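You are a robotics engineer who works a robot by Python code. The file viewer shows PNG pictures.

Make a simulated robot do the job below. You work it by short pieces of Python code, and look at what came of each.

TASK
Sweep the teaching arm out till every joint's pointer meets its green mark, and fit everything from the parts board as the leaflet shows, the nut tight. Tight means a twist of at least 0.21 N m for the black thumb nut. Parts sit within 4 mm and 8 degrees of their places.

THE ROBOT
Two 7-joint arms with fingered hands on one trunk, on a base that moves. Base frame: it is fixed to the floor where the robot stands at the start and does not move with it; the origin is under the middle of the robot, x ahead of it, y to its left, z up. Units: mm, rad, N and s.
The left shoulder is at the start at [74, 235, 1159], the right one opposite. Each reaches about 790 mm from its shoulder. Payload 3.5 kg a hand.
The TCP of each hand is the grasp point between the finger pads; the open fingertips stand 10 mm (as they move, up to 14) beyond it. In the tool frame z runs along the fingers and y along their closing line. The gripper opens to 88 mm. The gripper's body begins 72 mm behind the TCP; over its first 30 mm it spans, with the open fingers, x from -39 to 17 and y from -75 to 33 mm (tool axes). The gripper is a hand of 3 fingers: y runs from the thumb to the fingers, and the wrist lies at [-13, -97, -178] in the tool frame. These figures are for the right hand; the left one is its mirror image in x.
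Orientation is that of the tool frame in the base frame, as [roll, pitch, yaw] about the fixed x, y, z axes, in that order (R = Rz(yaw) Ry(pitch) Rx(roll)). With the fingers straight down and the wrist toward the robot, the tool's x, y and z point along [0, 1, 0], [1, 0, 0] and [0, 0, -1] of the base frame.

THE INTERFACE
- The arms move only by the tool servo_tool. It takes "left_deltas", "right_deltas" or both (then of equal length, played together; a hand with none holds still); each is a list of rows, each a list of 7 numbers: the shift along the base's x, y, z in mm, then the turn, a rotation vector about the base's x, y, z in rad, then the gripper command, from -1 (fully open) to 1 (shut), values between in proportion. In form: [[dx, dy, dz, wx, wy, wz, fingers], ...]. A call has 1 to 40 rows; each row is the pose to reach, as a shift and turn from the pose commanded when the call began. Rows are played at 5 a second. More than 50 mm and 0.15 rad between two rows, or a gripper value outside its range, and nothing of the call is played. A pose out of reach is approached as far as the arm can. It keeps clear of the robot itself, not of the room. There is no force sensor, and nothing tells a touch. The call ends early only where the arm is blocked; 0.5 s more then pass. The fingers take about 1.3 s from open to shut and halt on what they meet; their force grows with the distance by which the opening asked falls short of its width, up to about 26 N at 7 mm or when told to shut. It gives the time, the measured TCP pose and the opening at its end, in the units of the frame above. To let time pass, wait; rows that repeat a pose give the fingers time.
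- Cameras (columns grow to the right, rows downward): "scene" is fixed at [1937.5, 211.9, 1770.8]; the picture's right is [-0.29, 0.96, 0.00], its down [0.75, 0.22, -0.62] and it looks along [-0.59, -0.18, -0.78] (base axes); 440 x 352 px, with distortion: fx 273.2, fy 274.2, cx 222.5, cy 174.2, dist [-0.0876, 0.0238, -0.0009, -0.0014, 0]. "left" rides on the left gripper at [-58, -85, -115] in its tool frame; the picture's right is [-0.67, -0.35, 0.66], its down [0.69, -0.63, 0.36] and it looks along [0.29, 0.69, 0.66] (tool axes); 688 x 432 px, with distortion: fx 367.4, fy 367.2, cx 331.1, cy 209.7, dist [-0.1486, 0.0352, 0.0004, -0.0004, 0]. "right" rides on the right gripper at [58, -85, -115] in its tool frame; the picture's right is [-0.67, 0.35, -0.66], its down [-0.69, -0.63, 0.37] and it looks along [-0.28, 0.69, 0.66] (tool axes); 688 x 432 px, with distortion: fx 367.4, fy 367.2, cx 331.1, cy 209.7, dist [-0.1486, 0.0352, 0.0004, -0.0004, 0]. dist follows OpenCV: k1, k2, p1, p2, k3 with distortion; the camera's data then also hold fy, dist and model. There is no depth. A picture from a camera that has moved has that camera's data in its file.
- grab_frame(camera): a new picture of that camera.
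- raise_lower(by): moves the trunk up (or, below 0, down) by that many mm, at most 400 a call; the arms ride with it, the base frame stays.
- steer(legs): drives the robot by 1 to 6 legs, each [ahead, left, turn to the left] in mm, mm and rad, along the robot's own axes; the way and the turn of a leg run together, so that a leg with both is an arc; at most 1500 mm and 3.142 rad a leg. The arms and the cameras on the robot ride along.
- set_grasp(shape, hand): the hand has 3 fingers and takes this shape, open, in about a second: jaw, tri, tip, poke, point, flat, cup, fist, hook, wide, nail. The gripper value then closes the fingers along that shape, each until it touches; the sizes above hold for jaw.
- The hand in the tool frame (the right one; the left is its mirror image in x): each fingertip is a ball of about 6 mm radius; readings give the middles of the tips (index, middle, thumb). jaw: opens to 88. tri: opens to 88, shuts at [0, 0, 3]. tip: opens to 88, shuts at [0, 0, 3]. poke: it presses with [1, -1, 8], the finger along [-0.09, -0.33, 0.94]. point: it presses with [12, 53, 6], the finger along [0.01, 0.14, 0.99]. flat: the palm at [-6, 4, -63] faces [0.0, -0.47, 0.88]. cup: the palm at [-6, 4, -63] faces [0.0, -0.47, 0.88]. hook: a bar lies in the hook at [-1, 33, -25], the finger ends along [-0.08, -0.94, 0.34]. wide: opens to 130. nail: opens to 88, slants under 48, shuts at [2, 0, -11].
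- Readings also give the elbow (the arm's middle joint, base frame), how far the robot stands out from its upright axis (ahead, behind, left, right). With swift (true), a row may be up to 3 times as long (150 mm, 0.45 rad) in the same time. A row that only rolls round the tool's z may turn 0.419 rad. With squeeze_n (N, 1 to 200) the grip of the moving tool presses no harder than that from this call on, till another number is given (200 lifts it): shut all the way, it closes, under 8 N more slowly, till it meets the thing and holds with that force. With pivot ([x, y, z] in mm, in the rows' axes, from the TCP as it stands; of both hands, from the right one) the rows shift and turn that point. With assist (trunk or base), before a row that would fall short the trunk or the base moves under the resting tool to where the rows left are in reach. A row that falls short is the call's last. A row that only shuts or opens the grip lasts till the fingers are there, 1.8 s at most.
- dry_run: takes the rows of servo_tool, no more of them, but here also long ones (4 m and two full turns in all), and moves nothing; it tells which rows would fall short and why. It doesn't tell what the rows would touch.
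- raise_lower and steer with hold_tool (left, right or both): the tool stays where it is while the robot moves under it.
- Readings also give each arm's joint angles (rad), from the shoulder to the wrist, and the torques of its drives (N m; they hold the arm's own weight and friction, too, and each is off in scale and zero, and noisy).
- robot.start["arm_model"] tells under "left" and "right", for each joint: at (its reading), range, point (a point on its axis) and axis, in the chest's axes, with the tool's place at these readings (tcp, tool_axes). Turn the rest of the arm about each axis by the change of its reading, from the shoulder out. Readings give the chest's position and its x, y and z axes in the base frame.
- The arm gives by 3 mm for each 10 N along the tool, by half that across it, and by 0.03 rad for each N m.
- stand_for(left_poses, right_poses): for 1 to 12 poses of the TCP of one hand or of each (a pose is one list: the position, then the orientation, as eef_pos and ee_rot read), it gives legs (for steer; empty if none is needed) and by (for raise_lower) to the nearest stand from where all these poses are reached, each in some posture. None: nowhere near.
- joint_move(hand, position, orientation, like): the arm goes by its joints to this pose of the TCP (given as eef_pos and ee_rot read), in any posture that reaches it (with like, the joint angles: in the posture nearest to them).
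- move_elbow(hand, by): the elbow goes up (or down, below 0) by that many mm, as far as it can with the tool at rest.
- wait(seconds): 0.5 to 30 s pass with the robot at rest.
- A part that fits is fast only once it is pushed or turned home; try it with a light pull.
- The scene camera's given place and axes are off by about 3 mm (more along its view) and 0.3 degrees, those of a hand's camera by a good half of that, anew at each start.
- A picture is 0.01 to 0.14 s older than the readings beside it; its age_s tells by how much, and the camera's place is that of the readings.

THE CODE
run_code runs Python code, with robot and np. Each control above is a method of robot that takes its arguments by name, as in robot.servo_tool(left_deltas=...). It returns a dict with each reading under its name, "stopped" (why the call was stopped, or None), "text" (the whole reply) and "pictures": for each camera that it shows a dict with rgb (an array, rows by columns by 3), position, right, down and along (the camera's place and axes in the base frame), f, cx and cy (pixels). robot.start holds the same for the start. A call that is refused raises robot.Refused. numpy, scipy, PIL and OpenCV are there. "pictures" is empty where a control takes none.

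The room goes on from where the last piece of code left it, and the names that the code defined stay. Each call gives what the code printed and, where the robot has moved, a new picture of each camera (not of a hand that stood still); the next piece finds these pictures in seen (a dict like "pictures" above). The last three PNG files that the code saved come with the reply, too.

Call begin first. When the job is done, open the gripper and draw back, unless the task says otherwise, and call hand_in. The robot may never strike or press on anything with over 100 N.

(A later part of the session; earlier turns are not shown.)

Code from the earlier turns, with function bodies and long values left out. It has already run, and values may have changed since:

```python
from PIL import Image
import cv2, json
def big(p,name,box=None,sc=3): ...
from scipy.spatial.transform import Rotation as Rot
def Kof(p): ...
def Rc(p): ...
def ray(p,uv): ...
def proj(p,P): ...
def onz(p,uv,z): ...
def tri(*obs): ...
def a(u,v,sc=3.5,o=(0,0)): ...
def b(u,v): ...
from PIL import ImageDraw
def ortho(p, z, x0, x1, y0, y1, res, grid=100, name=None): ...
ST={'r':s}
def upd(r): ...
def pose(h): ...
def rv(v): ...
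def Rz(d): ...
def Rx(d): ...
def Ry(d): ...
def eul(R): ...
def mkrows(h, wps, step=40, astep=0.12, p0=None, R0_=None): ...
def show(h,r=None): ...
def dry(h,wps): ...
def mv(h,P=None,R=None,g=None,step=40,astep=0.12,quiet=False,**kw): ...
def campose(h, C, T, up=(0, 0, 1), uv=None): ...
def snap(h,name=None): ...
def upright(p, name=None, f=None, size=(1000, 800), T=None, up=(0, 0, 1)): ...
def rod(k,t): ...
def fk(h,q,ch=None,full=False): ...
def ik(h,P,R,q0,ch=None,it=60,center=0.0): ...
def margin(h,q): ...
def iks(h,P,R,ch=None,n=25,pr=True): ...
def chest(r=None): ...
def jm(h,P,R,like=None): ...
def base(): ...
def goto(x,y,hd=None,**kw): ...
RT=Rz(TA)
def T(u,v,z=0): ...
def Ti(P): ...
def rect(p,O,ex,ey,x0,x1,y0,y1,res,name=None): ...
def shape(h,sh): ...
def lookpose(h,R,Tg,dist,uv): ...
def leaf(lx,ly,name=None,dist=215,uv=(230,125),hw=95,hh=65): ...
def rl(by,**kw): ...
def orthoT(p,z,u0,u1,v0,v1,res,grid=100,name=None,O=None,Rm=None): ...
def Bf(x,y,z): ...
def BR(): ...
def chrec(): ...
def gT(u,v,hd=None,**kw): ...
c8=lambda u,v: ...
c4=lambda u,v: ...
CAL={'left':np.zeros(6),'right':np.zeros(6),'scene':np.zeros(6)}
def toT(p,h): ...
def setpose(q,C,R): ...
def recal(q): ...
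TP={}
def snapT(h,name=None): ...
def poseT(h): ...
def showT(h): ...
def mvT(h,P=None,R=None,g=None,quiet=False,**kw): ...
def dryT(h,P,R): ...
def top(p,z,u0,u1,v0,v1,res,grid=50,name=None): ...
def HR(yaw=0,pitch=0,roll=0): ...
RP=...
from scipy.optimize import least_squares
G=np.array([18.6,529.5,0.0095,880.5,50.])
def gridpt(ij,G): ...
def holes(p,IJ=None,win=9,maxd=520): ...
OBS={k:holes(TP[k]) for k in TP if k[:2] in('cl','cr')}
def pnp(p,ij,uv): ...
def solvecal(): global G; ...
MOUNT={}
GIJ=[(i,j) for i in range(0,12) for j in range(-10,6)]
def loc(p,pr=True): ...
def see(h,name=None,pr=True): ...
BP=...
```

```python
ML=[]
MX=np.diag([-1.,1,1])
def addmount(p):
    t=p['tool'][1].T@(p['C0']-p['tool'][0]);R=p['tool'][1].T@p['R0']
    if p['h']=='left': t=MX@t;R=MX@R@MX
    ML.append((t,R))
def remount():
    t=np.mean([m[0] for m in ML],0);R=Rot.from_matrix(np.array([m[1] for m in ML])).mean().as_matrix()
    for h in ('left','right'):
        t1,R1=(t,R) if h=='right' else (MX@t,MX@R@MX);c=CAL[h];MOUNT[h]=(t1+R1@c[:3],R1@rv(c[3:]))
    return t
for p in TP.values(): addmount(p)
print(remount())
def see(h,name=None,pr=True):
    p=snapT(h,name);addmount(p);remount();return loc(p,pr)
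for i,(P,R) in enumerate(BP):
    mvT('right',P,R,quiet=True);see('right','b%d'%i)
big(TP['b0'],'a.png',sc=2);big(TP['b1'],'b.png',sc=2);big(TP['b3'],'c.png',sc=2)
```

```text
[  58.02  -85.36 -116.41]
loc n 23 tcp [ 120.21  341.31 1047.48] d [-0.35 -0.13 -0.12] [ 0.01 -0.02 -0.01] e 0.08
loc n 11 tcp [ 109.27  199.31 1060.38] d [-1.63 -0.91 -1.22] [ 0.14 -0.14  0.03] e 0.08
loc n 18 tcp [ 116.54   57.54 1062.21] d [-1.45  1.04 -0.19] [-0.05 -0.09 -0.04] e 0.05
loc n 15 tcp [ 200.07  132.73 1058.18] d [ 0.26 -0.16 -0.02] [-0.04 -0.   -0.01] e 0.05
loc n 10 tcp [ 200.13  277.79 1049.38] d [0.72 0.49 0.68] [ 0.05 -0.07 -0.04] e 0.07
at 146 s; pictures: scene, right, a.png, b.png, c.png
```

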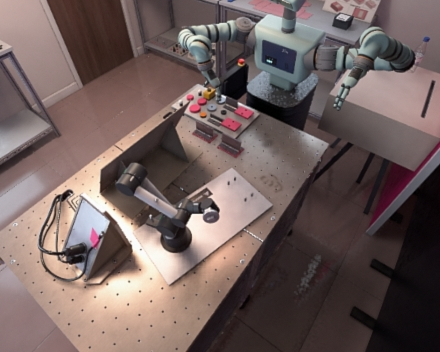

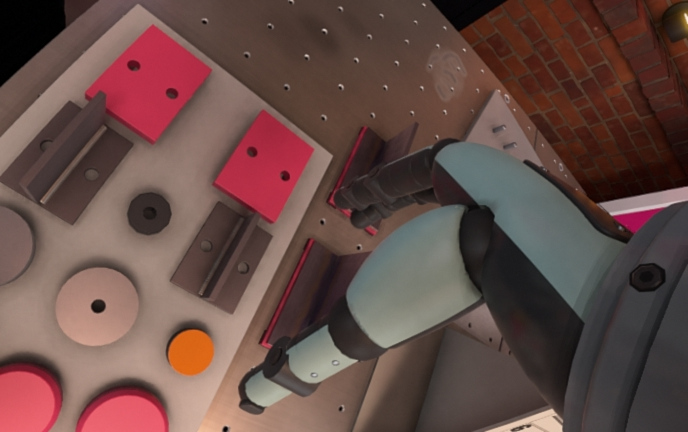

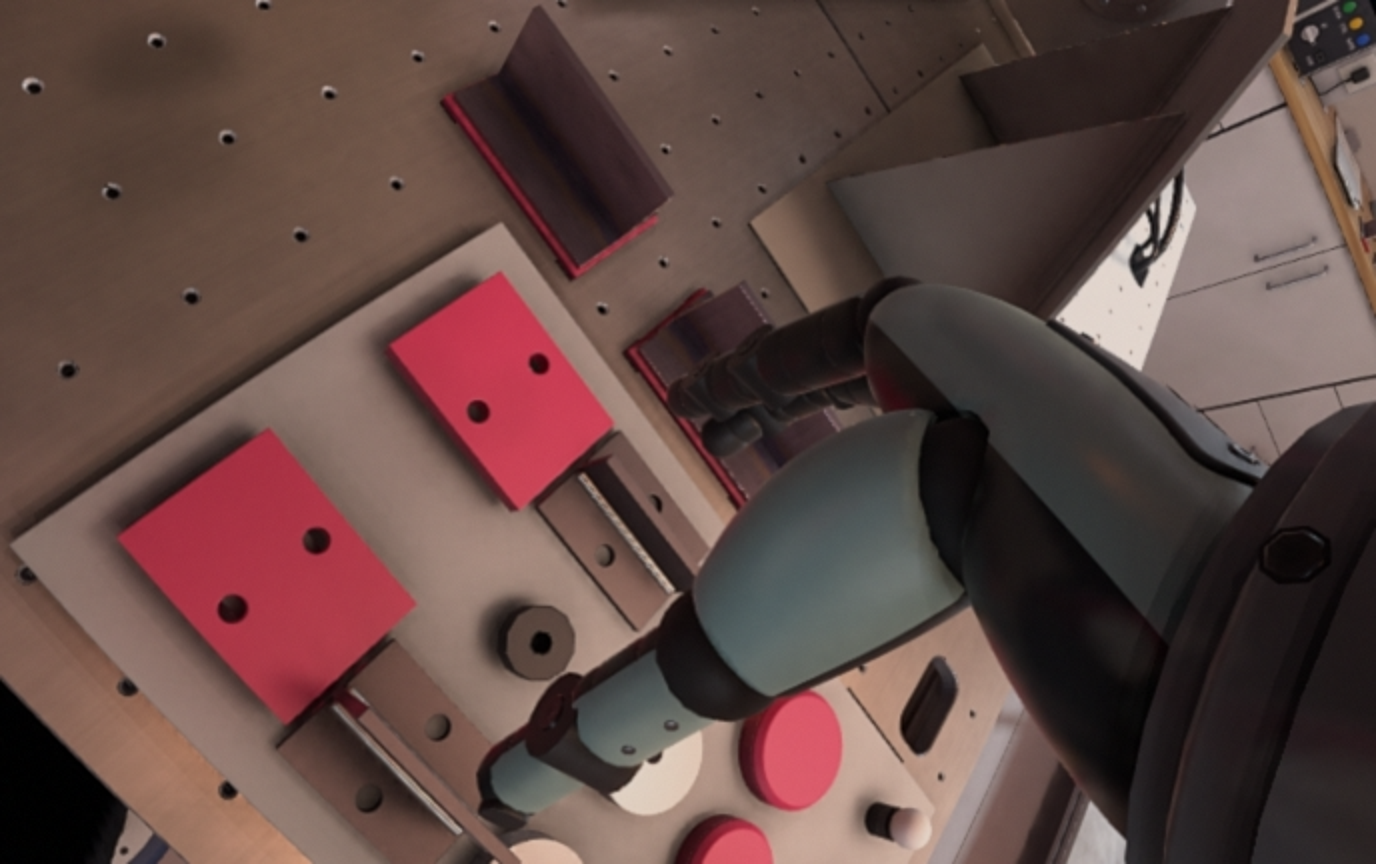

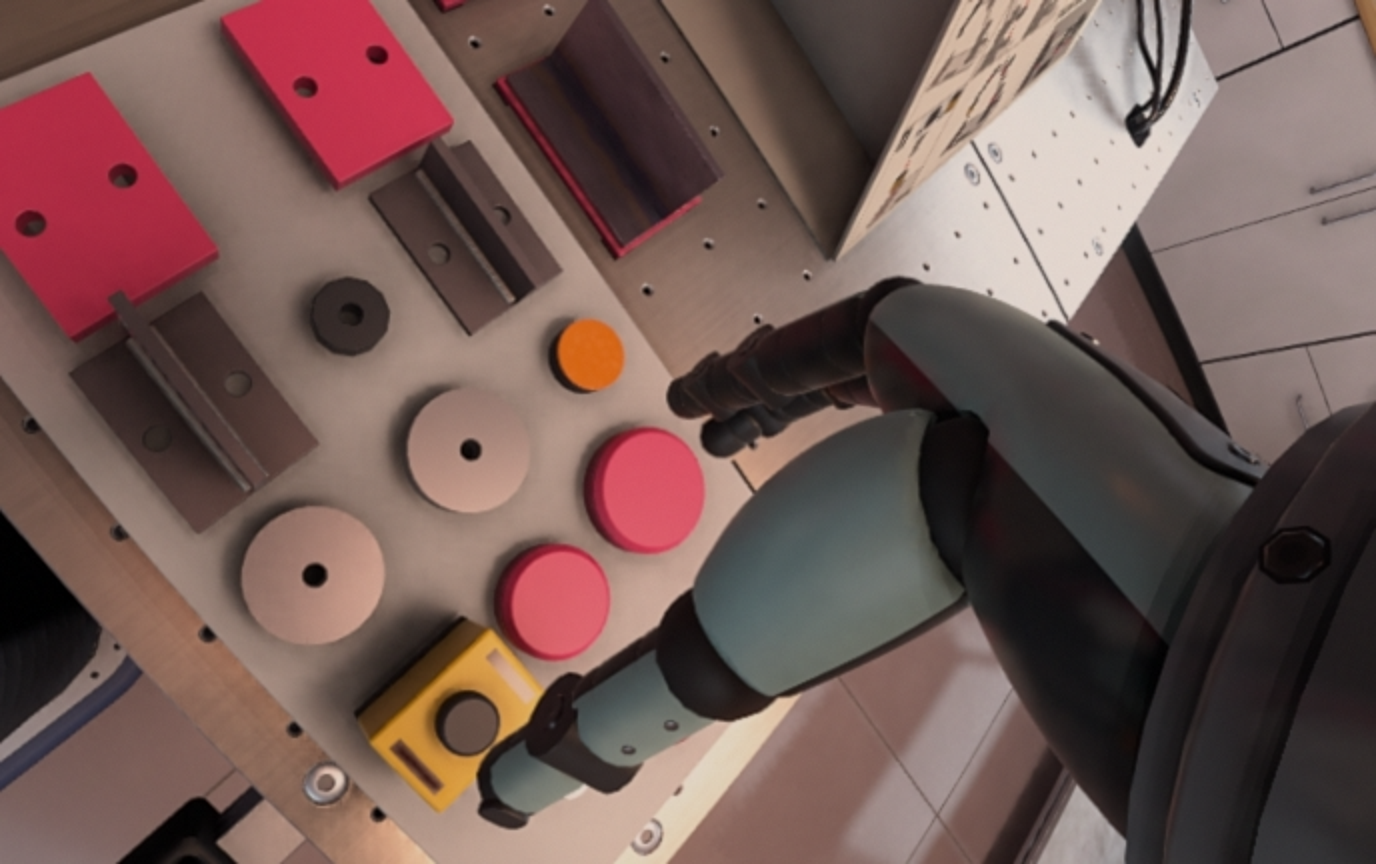

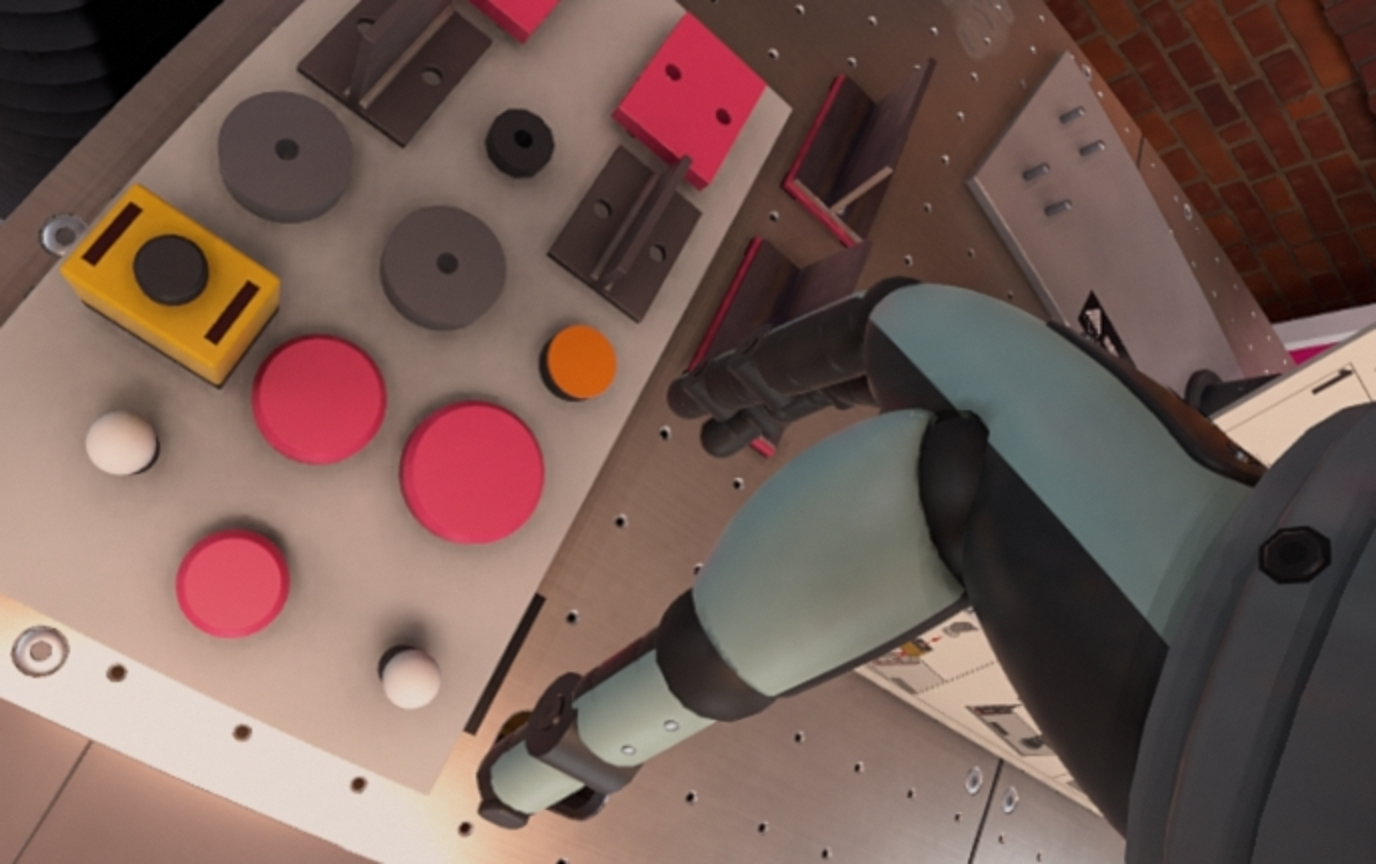

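```python
from scipy.ndimage import map_coordinates, gaussian_filter
def circ(c,r,n=(0,0,1),N=48,a0=0,a1=360):
    n=np.array(n,float);n/=np.linalg.norm(n);e1=np.cross(n,[0,1,0] if abs(n[1])<.9 else [1,0,0]);e1/=np.linalg.norm(e1);e2=np.cross(n,e1)
    t=np.radians(a0+(np.arange(N)+.5)/N*(a1-a0))[:,None]
    return np.array(c)+r*(np.cos(t)*e1+np.sin(t)*e2),-np.sin(t)*e1+np.cos(t)*e2
def seg(A,B,N=12,m=.08):
    A=np.array(A,float);B=np.array(B,float);t=np.linspace(m,1-m,N)[:,None];d=(B-A)/np.linalg.norm(B-A)
    return A+t*(B-A),np.tile(d,(N,1))
def poly(pts,N=12): return [seg(pts[i],pts[(i+1)%len(pts)],N) for i in range(len(pts))]
def cat(cs): return np.vstack([c[0] for c in cs]),np.vstack([c[1] for c in cs])
HM={}
_m=np.zeros((432,688),np.uint8)
cv2.fillPoly(_m,[np.array([(236,385),(275,335),(330,310),(345,280),(380,235),(350,232),(330,195),(380,158),(440,135),(500,145),(630,215),(688,195),(688,432),(560,432),(485,305),(400,348),(320,395),(250,418)])],1)
HM['right']=_m;HM['left']=np.ascontiguousarray(np.roll(_m[:,::-1],-25,1));HM['left'][200:,:30]=1;HM['left'][:,660:]=0;HM['scene']=np.zeros((352,440),np.uint8)
def edges(p,P,Tn,w,mask=True,thr=4):
    uv=np.atleast_2d(proj(p,P));d=np.atleast_2d(proj(p,P+Tn*.2))-uv;d/=np.linalg.norm(d,axis=1)[:,None]+1e-12;nn=np.stack([-d[:,1],d[:,0]],1)
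    if 'sm' not in p: p['sm']=gaussian_filter(p['rgb'].astype(float),(.5,.5,0))
    ts=np.arange(-w-1,w+1.01,.25);S=uv[:,None,:]+ts[None,:,None]*nn[:,None,:]
    pr=0
    for k in (-.8,0,.8):
        Sk=S+k*d[:,None,:];pr=pr+np.stack([map_coordinates(p['sm'][...,c],[Sk[...,1],Sk[...,0]],order=3,mode='nearest',prefilter=False) for c in range(3)],-1)/3
    g=np.linalg.norm(pr[:,4:]-pr[:,:-4],axis=-1);tt=ts[2:-2]
    lm=np.zeros_like(g,bool);lm[:,1:-1]=(g[:,1:-1]>=g[:,:-2])&(g[:,1:-1]>=g[:,2:])
    sc=np.where(lm,np.sqrt(g)*np.exp(-.5*(tt/w)**2),0);k=np.clip(sc.argmax(1),1,len(tt)-2);i=np.arange(len(k))
    a_,b_,c_=g[i,k-1],g[i,k],g[i,k+1];off=tt[k]+.25*np.clip(.5*(a_-c_)/(a_-2*b_+c_-1e-9),-1,1)
    H,W=p['rgb'].shape[:2];ok=(b_>thr)&(sc.max(1)>0)&(uv[:,0]>3)&(uv[:,0]<W-4)&(uv[:,1]>3)&(uv[:,1]<H-4)&((P-p['position'])@p['along']>.5*np.linalg.norm(P-p['position'],axis=1))
    if mask is not False:
        M=HM[p['h']] if mask is True else mask
        ok&=M[np.clip(uv[:,1].astype(int),0,H-1),np.clip(uv[:,0].astype(int),0,W-1)]==0
    return uv+off[:,None]*nn,nn,ok
def efit(views,model,x0,ws=(5,3,2,1.5),sig=None,mask=True,pr=True,thr=4):
    # model(x,p)->list of curves ; sig: prior sigmas
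    x=np.array(x0,float);xp=x.copy();sig=np.full(len(x),20.) if sig is None else np.array(sig,float)
    for w in ws:
        D=[];xf=x.copy()
        for p in views:
            P,Tn=cat(model(x,p));D.append(edges(p,P,Tn,w,mask,thr))
        def f(x):
            o=[]
            for p,(t,nn,ok) in zip(views,D):
                P,_=cat(model(x,p));o.append((((np.atleast_2d(proj(p,P))-t)*nn).sum(1))[ok]/.3)
            return np.concatenate(o)
        def ff(x):
            r=f(x);s_=max(w/3,.4)/.3;return np.r_[np.sign(r)*s_*np.sqrt(np.log1p((r/s_)**2)),(x-xp)/sig]
        r=least_squares(ff,x,x_scale=sig,max_nfev=30);x=r.x
    e=f(x)*.3
    if pr: print('fit',x,'n',len(e),'med %.2f in %.2f'%(np.median(np.abs(e)),(np.abs(e)<.6).mean()))
    return x
def overlay(p,curves,sc=4,pad=25,box=None,col=(0,255,0),name=None,gam=1.):
    P,_=cat(curves);uv=np.atleast_2d(proj(p,P));H,W=p['rgb'].shape[:2]
    if box is None:
        box=(int(max(0,uv[:,0].min()-pad)),int(max(0,uv[:,1].min()-pad)),int(min(W,uv[:,0].max()+pad)),int(min(H,uv[:,1].max()+pad)))
    im=Image.fromarray((255*(p['rgb']/255.)**gam).astype(np.uint8)).crop(box);im=im.resize((int(im.width*sc),int(im.height*sc)),Image.BICUBIC);d=ImageDraw.Draw(im)
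    for u,v in uv:
        x=(u-box[0]+.5)*sc-.5;y=(v-box[1]+.5)*sc-.5;d.ellipse([x-.8,y-.8,x+.8,y+.8],fill=col)
    if name: im.save(name)
    return im
def c2(u,v): return a(u,v,2)
b0,b1,b2,b3,b4=[TP['b%d'%i] for i in range(5)]
for n,o in dict(pA=[(b0,c2(232,608)),(b1,c2(31,223)),(b4,(133,65))],pB=[(b0,c2(478,411)),(b1,c2(305,86)),(b3,c2(673,72))],
  nut=[(b0,c2(541,642)),(b1,c2(351,314)),(b3,c2(523,139))],w1=[(b1,c2(315,574)),(b3,c2(287,149))],w2=[(b1,c2(470,449)),(b3,c2(447,263))],
  org=[(b1,c2(591,355)),(b3,c2(582,361))],cL=[(b1,c2(651,487)),(b3,c2(473,471))],cM=[(b1,c2(557,601)),(b3,c2(319,398))],lens=[(b1,c2(470,724)),(b3,c2(171,268))],
  Tt=[(b0,c2(437,727)),(b1,c2(238,383)),(b3,c2(431,76))],Ts=[(b0,c2(604,554)),(b1,c2(439,253)),(b3,c2(603,208))],ball=[(b0,c2(912,828)),(b3,c2(411,679))],
  bc=[(b0,c2(501,222)),(b3,c2(793,107)),(b4,(332,155))],Ttop=[(b1,c2(117,295)),(b4,(103,94))],Tstop=[(b1,c2(437,139)),(b3,c2(686,157))]).items():
    print(n,*tri(*o))
```

```text
pA [ 57.97 378.87 912.87] [0.25 0.55 0.46]
pB [167.93 379.65 913.5 ] [0.13 0.22 0.17]
nut [130.61 294.43 909.09] [0.18 0.31 0.17]
w1 [ 61.34 224.1  910.07] [0.18 0.18]
w2 [135.95 224.78 909.24] [0.08 0.08]
org [205.5  224.85 907.93] [0.23 0.23]
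cL [191.44 160.14 905.23] [1.16 1.16]
cM [126.23 151.81 904.83] [0.45 0.45]
lens [ 66.73 154.12 943.3 ] [0.14 0.14]
Tt [ 82.42 297.13 899.47] [0.28 0.5  0.27]
Ts [178.58 298.13 899.97] [0.26 0.47 0.26]
ball [206.88  79.9  919.71] [0.3 0.3]
bc [238.15 439.47 896.8 ] [0.19 0.68 0.64]
Ttop [ 65.9  331.79 947.48] [0.22 0.22]
Tstop [194.17 331.75 927.76] [0.63 0.63]
at 146 s; pictures: none, as the robot has not moved
```

```python
def rectpts(c,th,a_,b_,z):
    R=Rz(th)[:2,:2];return [np.r_[np.array(c)+R@np.array(q),z] for q in [(-a_/2,-b_/2),(a_/2,-b_/2),(a_/2,b_/2),(-a_/2,b_/2)]]
def mblock(x,p=None): # cx,cy,th,z,a,b,holesep,hr
    e=Rz(x[2])[:,0];c=np.array([x[0],x[1],x[3]])
    return poly(rectpts(x[:2],x[2],x[4],x[5],x[3]))+[circ(c+e*x[6]/2,x[7],N=16),circ(c-e*x[6]/2,x[7],N=16)]
V=[b0,b1,b3,b4]
xA=efit([b0,b1,b4],mblock,[75,379,0,913,56,80,33,3.5]);xB=efit(V,mblock,[185,380,0,913,56,80,33,3.5])
xTt=efit([b0,b1,b3,b4],mblock,[66,297,0,899.5,56,70,33,3.5]);xTs=efit(V,mblock,[195,298,0,899.5,56,70,33,3.5])
def mcyl(x,p=None): return [circ(x[:3],x[3])]
PART={}
for n,x0 in dict(w1=[61.3,224,910,22],w2=[136,224.8,909.5,22],org=[205.5,224.8,908,13],cL=[191.4,160,905,24],cM=[126,152,905,21],nut=[130.6,294.4,909,12],lens=[66.7,154,943.3,9]).items():
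    print(n,end=' ');PART[n]=efit([b0,b1,b2,b3,b4],mcyl,x0,ws=(4,2,1.5))
allc=mblock(xA)+mblock(xB)+mblock(xTt)+mblock(xTs)+[mcyl(x)[0] for x in PART.values()]
overlay(b1,allc,sc=3.2,box=(0,0,400,432),name='a.png');overlay(b3,allc,sc=3.2,box=(0,0,420,400),name='b.png')
big(b2,'c.png',(0,0,400,432),3)
```

```text
fit [ 74.94 379.01   0.4  912.85  58.01  79.99  34.05   4.52] n 225 med 0.13 in 0.97
fit [184.77 379.71   0.45 913.37  57.78  80.12  34.01   4.38] n 307 med 0.12 in 0.99
fit [ 65.59 296.78   0.52 899.59  54.35  72.31  34.66   4.65] n 275 med 0.33 in 0.70
fit [195.46 298.22   0.52 897.59  55.35  73.3   33.79   3.56] n 285 med 0.27 in 0.81
w1 fit [ 61.06 224.01 909.26  24.96] n 166 med 0.12 in 0.96
w2 fit [135.96 224.54 909.26  24.96] n 194 med 0.09 in 0.97
org fit [205.88 225.06 907.66  15.96] n 192 med 0.14 in 1.00
cL fit [191.52 159.79 910.08  26.  ] n 192 med 0.24 in 0.84
cM fit [126.07 151.74 910.73  21.43] n 165 med 0.21 in 0.82
nut fit [130.41 294.33 909.56  14.69] n 191 med 0.23 in 0.80
lens fit [ 66.36 154.12 942.15  11.15] n 134 med 0.34 in 0.75
at 146 s; pictures: a.png, b.png, c.png
```

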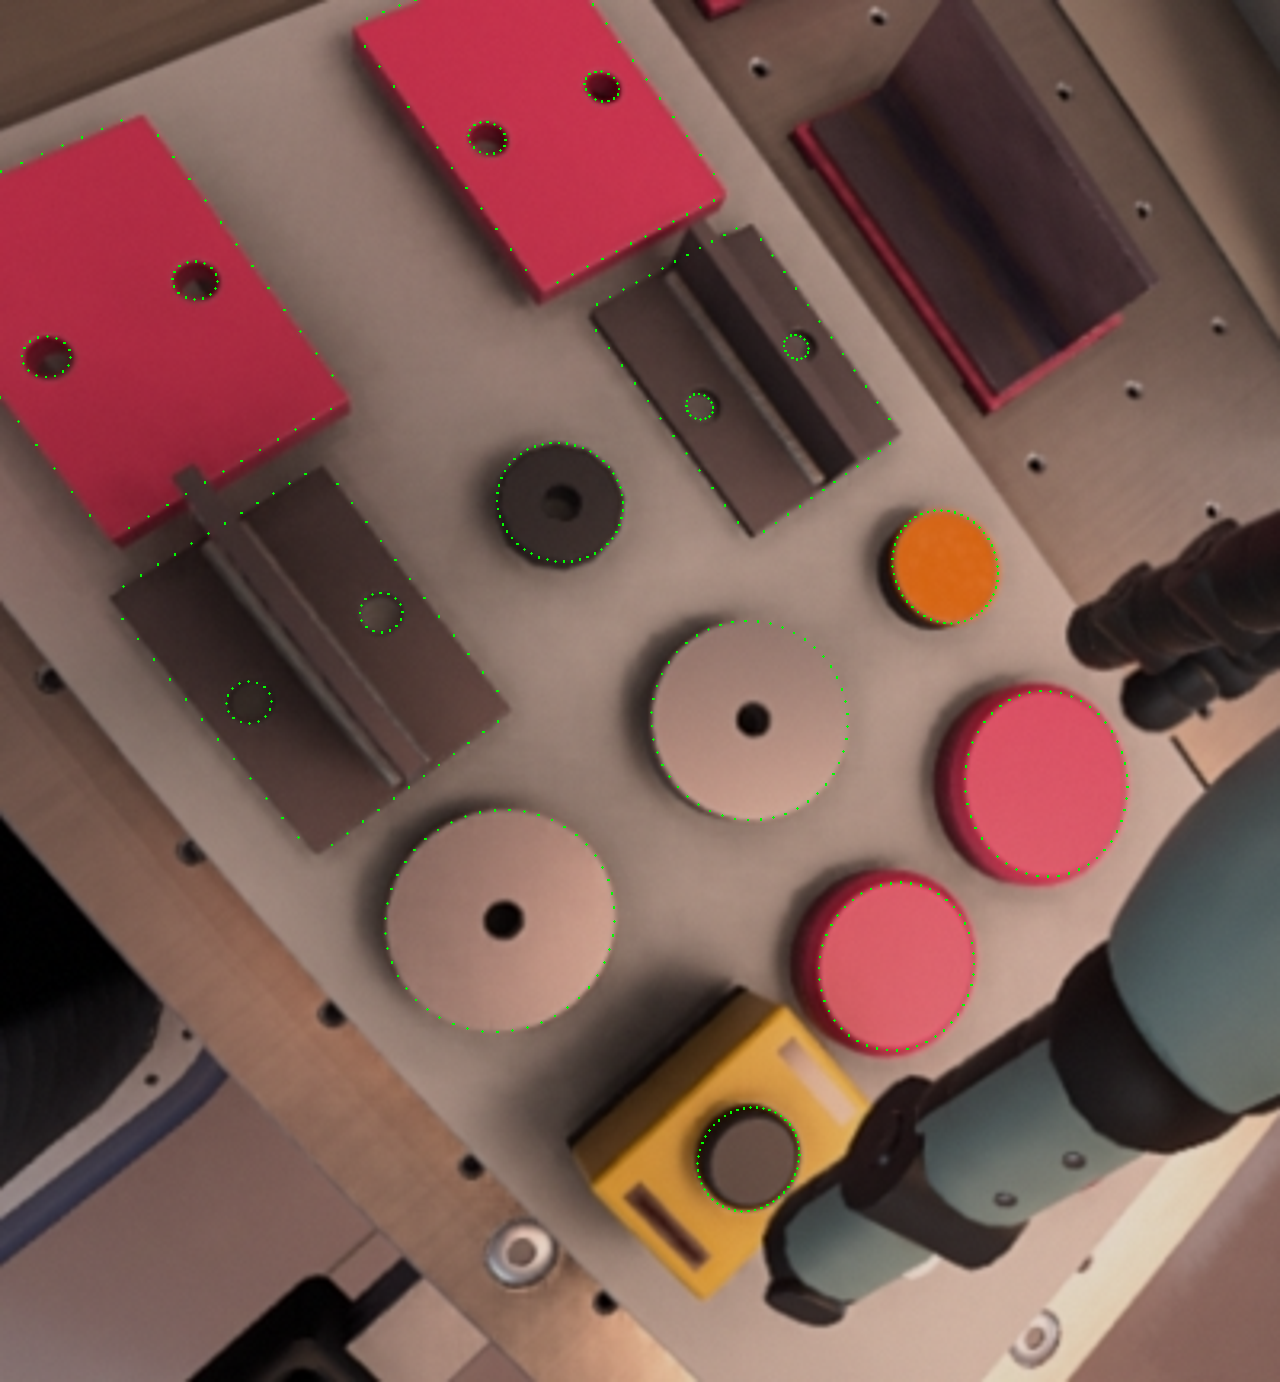

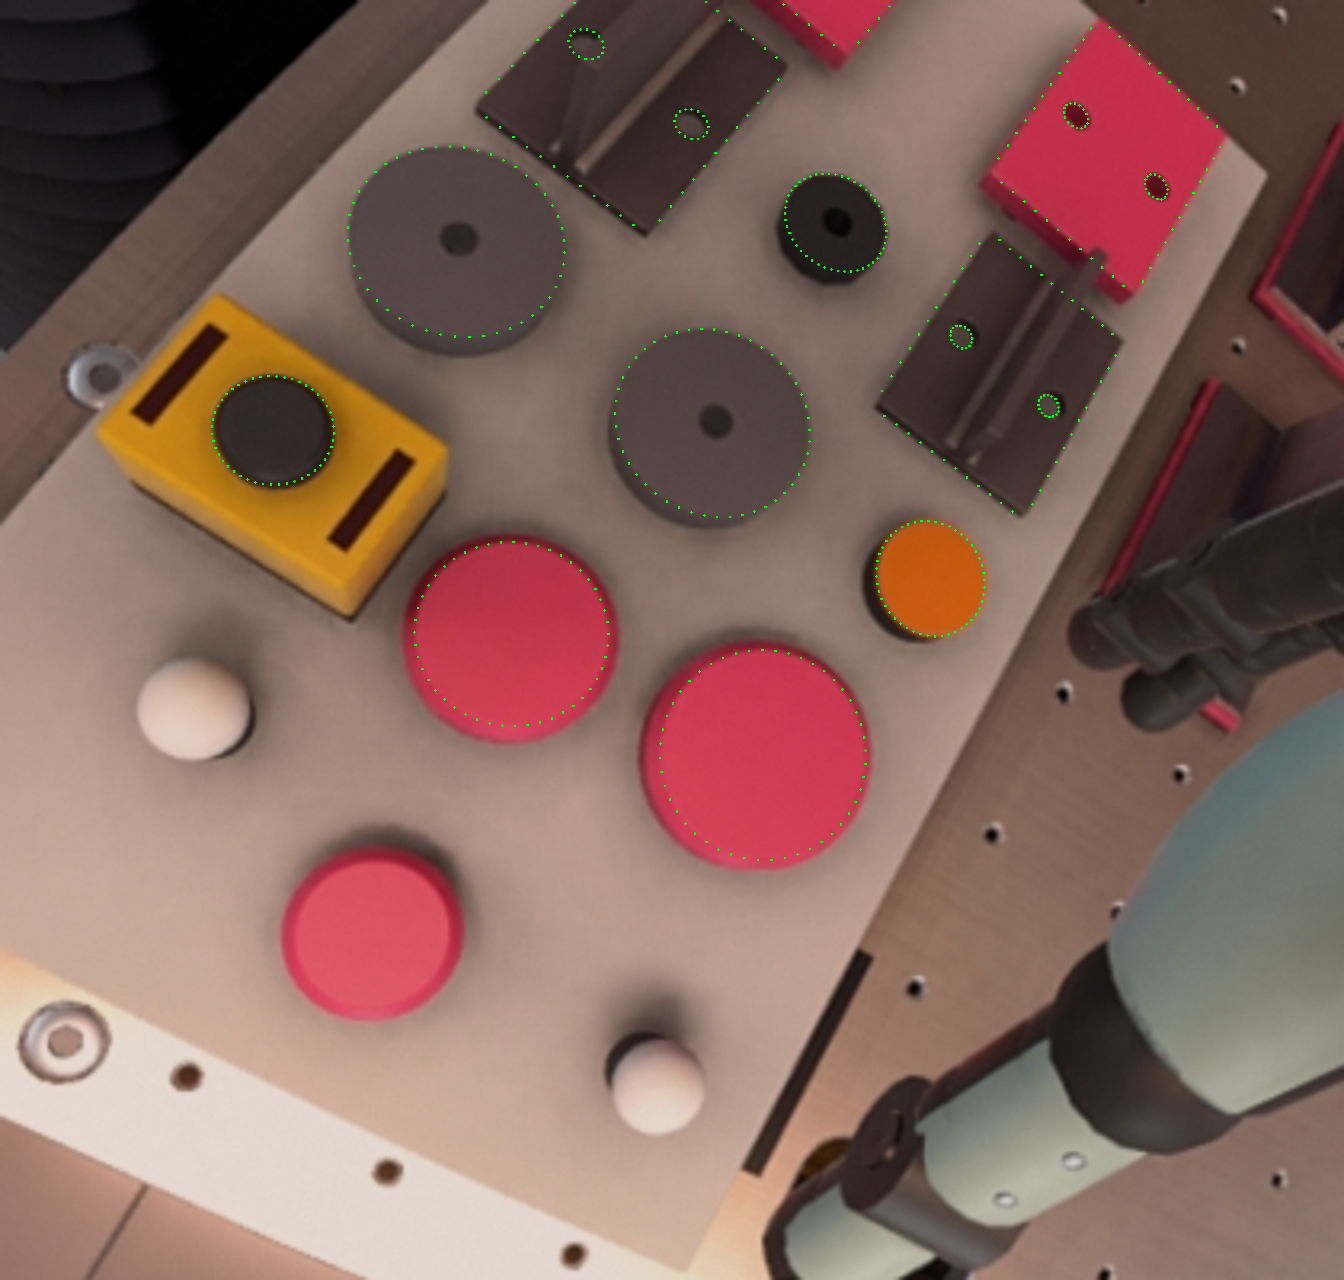

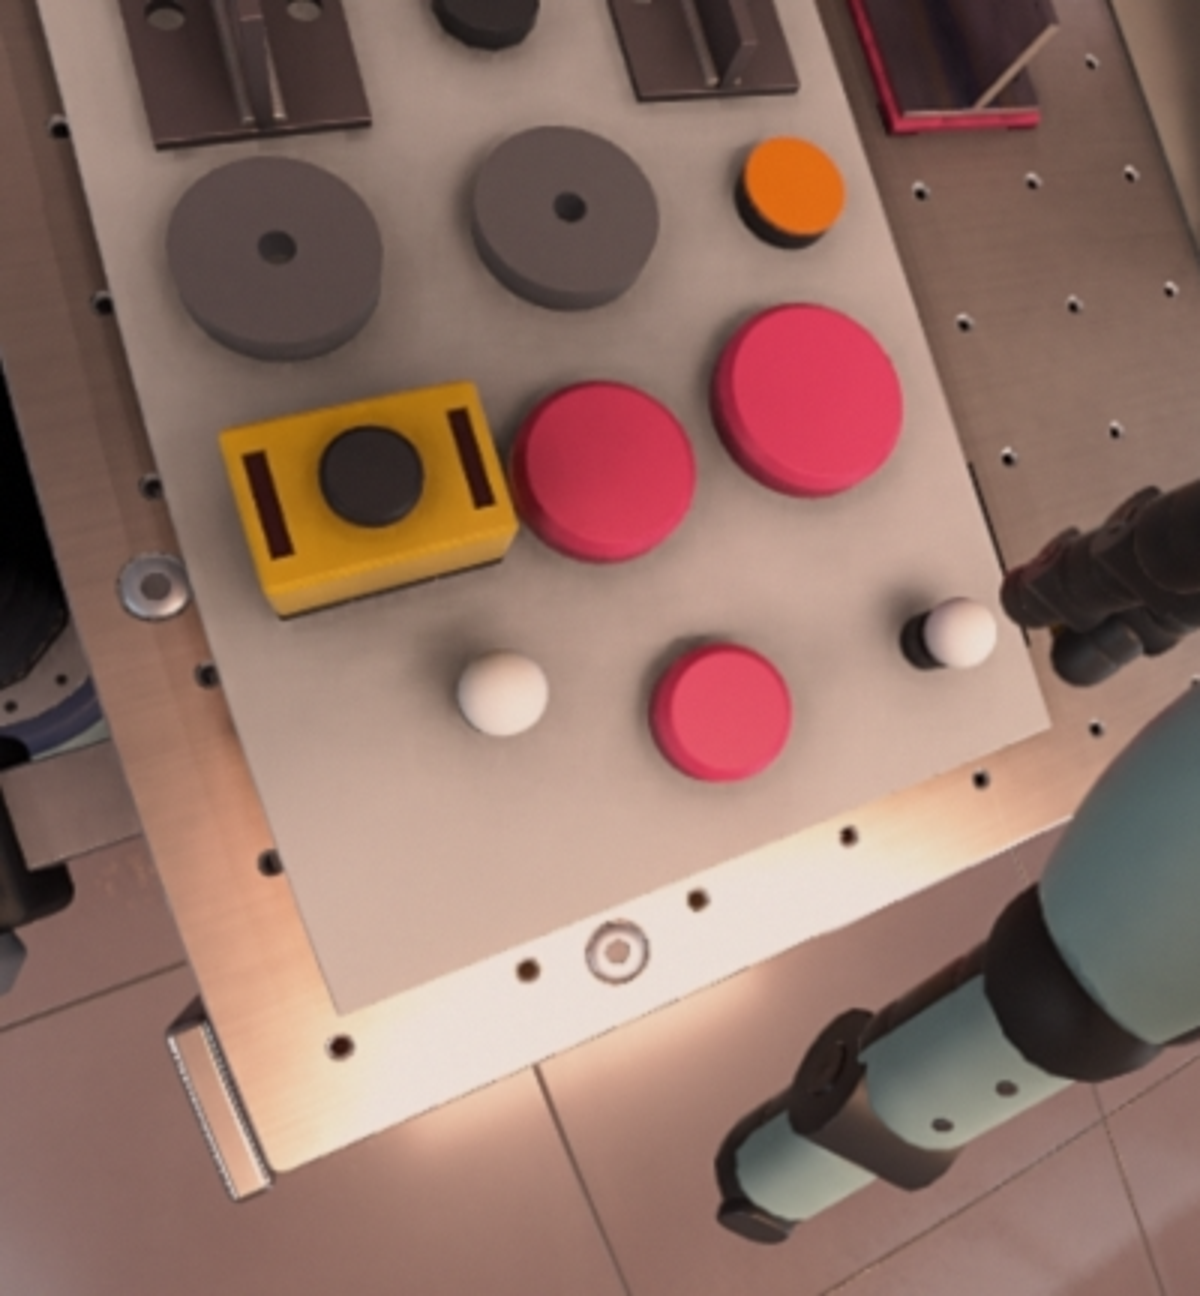

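```python
mvT('right',(130,120,1230),HR(10,0))
gT(-268,395,0)
rl(-70)
for P,R in [((457,574,905),HR(-13)),((482,674,905),HR(-13)),((482,674,960),HR(-13)),((75,379,912),HR(0)),((185,380,912),HR(0)),((66,297,935),HR(0)),((195,298,920),HR(0))]:
    print(P,dryT('left',P,R))
    q,e=ik('left',T(*P),RT@R,ST['r']['left_joint angles'],center=.3);print('   ',q,round(e,3))
```

```text
right t 148.8 [ 128.1   120.81 1230.5 ] rpy* [-0.1 -0.  10.3] w 86.4 q [ 1.87  1.66 -0.92  2.01  2.37 -1.87  1.3 ] 
base [561.5, 153.7, -0.363] None t 150.5
  T [-263.78  398.56] -0.3
chest [-221.53  395.78 1065.3 ] 14.3 [-148.0, 306.0] [490.0, 253.0, 561.0, 567.0] None [ 143.07  805.2  1132.8 ] [ 157.59  124.47 1162.7 ]
(457, 574, 905) every row is in reach
    [ 1.43  0.73 -0.7   1.15  1.39 -1.49  0.8 ] 0.0
(482, 674, 905) every row is in reach
    [ 1.42  0.77 -0.55  0.9   1.43 -1.44  0.44] 0.0
(482, 674, 960) every row is in reach
    [ 1.52  0.78 -0.51  0.86  1.47 -1.56  0.47] 0.0
(75, 379, 912) left hand would fall short: row 10, 11, 12, 13 (row 10: joint 2, 4 at its end (1 is at the shoulder); short by 32.0 mm and 0.0 rad; another posture of the arm reaches the last pose; with assist the robot looks for a place from which the rows are in reach)
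    [-0.81  2.54  1.52  2.45  1.85 -1.75  2.89] 0.795
(185, 380, 912) every row is in reach
    [-1.    2.54  1.53  2.15  1.69 -1.68  2.48] 0.785
(66, 297, 935) left hand would fall short: row 9, 10, 11, 12, 13, 14 (row 9: joint 2 at its end (1 is at the shoulder); short by 20.0 mm and 0.0 rad; another posture of the arm reaches the last pose; with assist the robot looks for a place from which the rows are in reach)
    [-0.61  2.54  1.52  2.33  1.95 -1.62  2.91] 1.077
(195, 298, 920) every row is in reach
    [-0.92  2.54  1.53  2.07  1.77 -1.71  2.61] 1.147
at 152 s; pictures: scene, right, left
```

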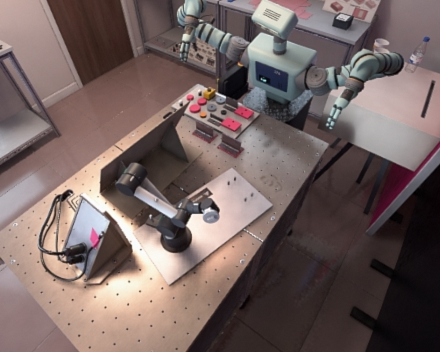

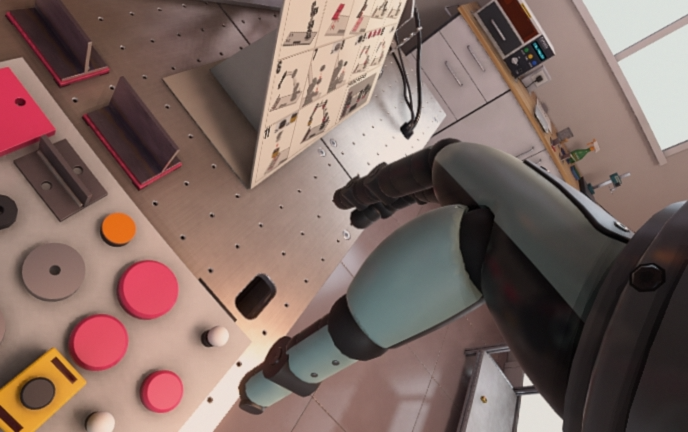

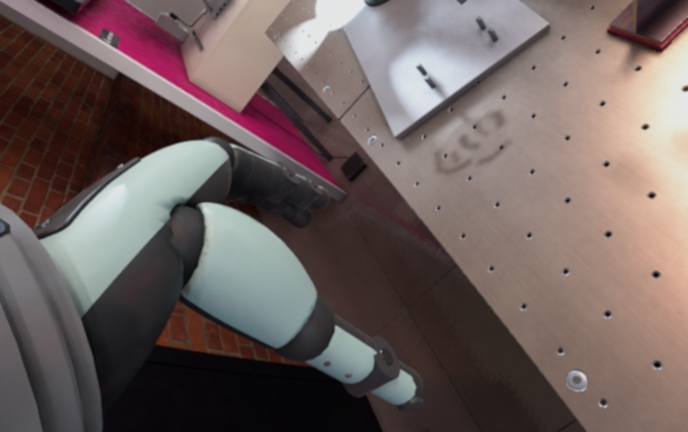

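```python
PP=[((400,680,1050),HR(-13,0)),((420,640,980),HR(-13,0)),((400,740,980),HR(-50,0)),((400,600,990),HR(10,10)),((450,720,1000),HR(-30,15))]
for i,(P,R) in enumerate(PP):
    d=dryT('left',P,R)
    if d.startswith('every'): mvT('left',P,R,quiet=True);see('left','p%d'%i)
    else: print(d)
big(TP['p1'],'a.png',(288,0,688,432),3);big(TP['p2'],'b.png',(288,0,688,432),3);big(TP['p3'],'c.png',(288,0,688,432),3)
```

```text
loc n 14 tcp [ 396.3   679.36 1046.59] d [ 0.71 -0.43 -0.31] [-0.19 -0.09 -0.11] e 0.08
loc n 9 tcp [421.43 638.88 981.95] d [-1.27  0.2  -0.45] [-0.07  0.01 -0.05] e 0.12
loc n 11 tcp [400.31 738.89 979.43] d [-0.39 -0.88 -0.87] [ 0.03 -0.14 -0.07] e 0.08
loc n 14 tcp [399.72 600.47 987.74] d [ 0.33 -0.03  0.54] [ 0.04 -0.07 -0.05] e 0.13
left hand would fall short: row 6 (row 6: the arm is stretched; short by 11.0 mm and 0.052 rad; no clear posture reaches the last pose from here; it does with the base 100.0 mm ahead and 0.0 to the left; it does with the tool turned by [0.314, -0.384, -0.14] rad about the base axes; with assist the robot looks for a place from which the rows are in reach)
at 159 s; pictures: scene, left, a.png, b.png, c.png
```

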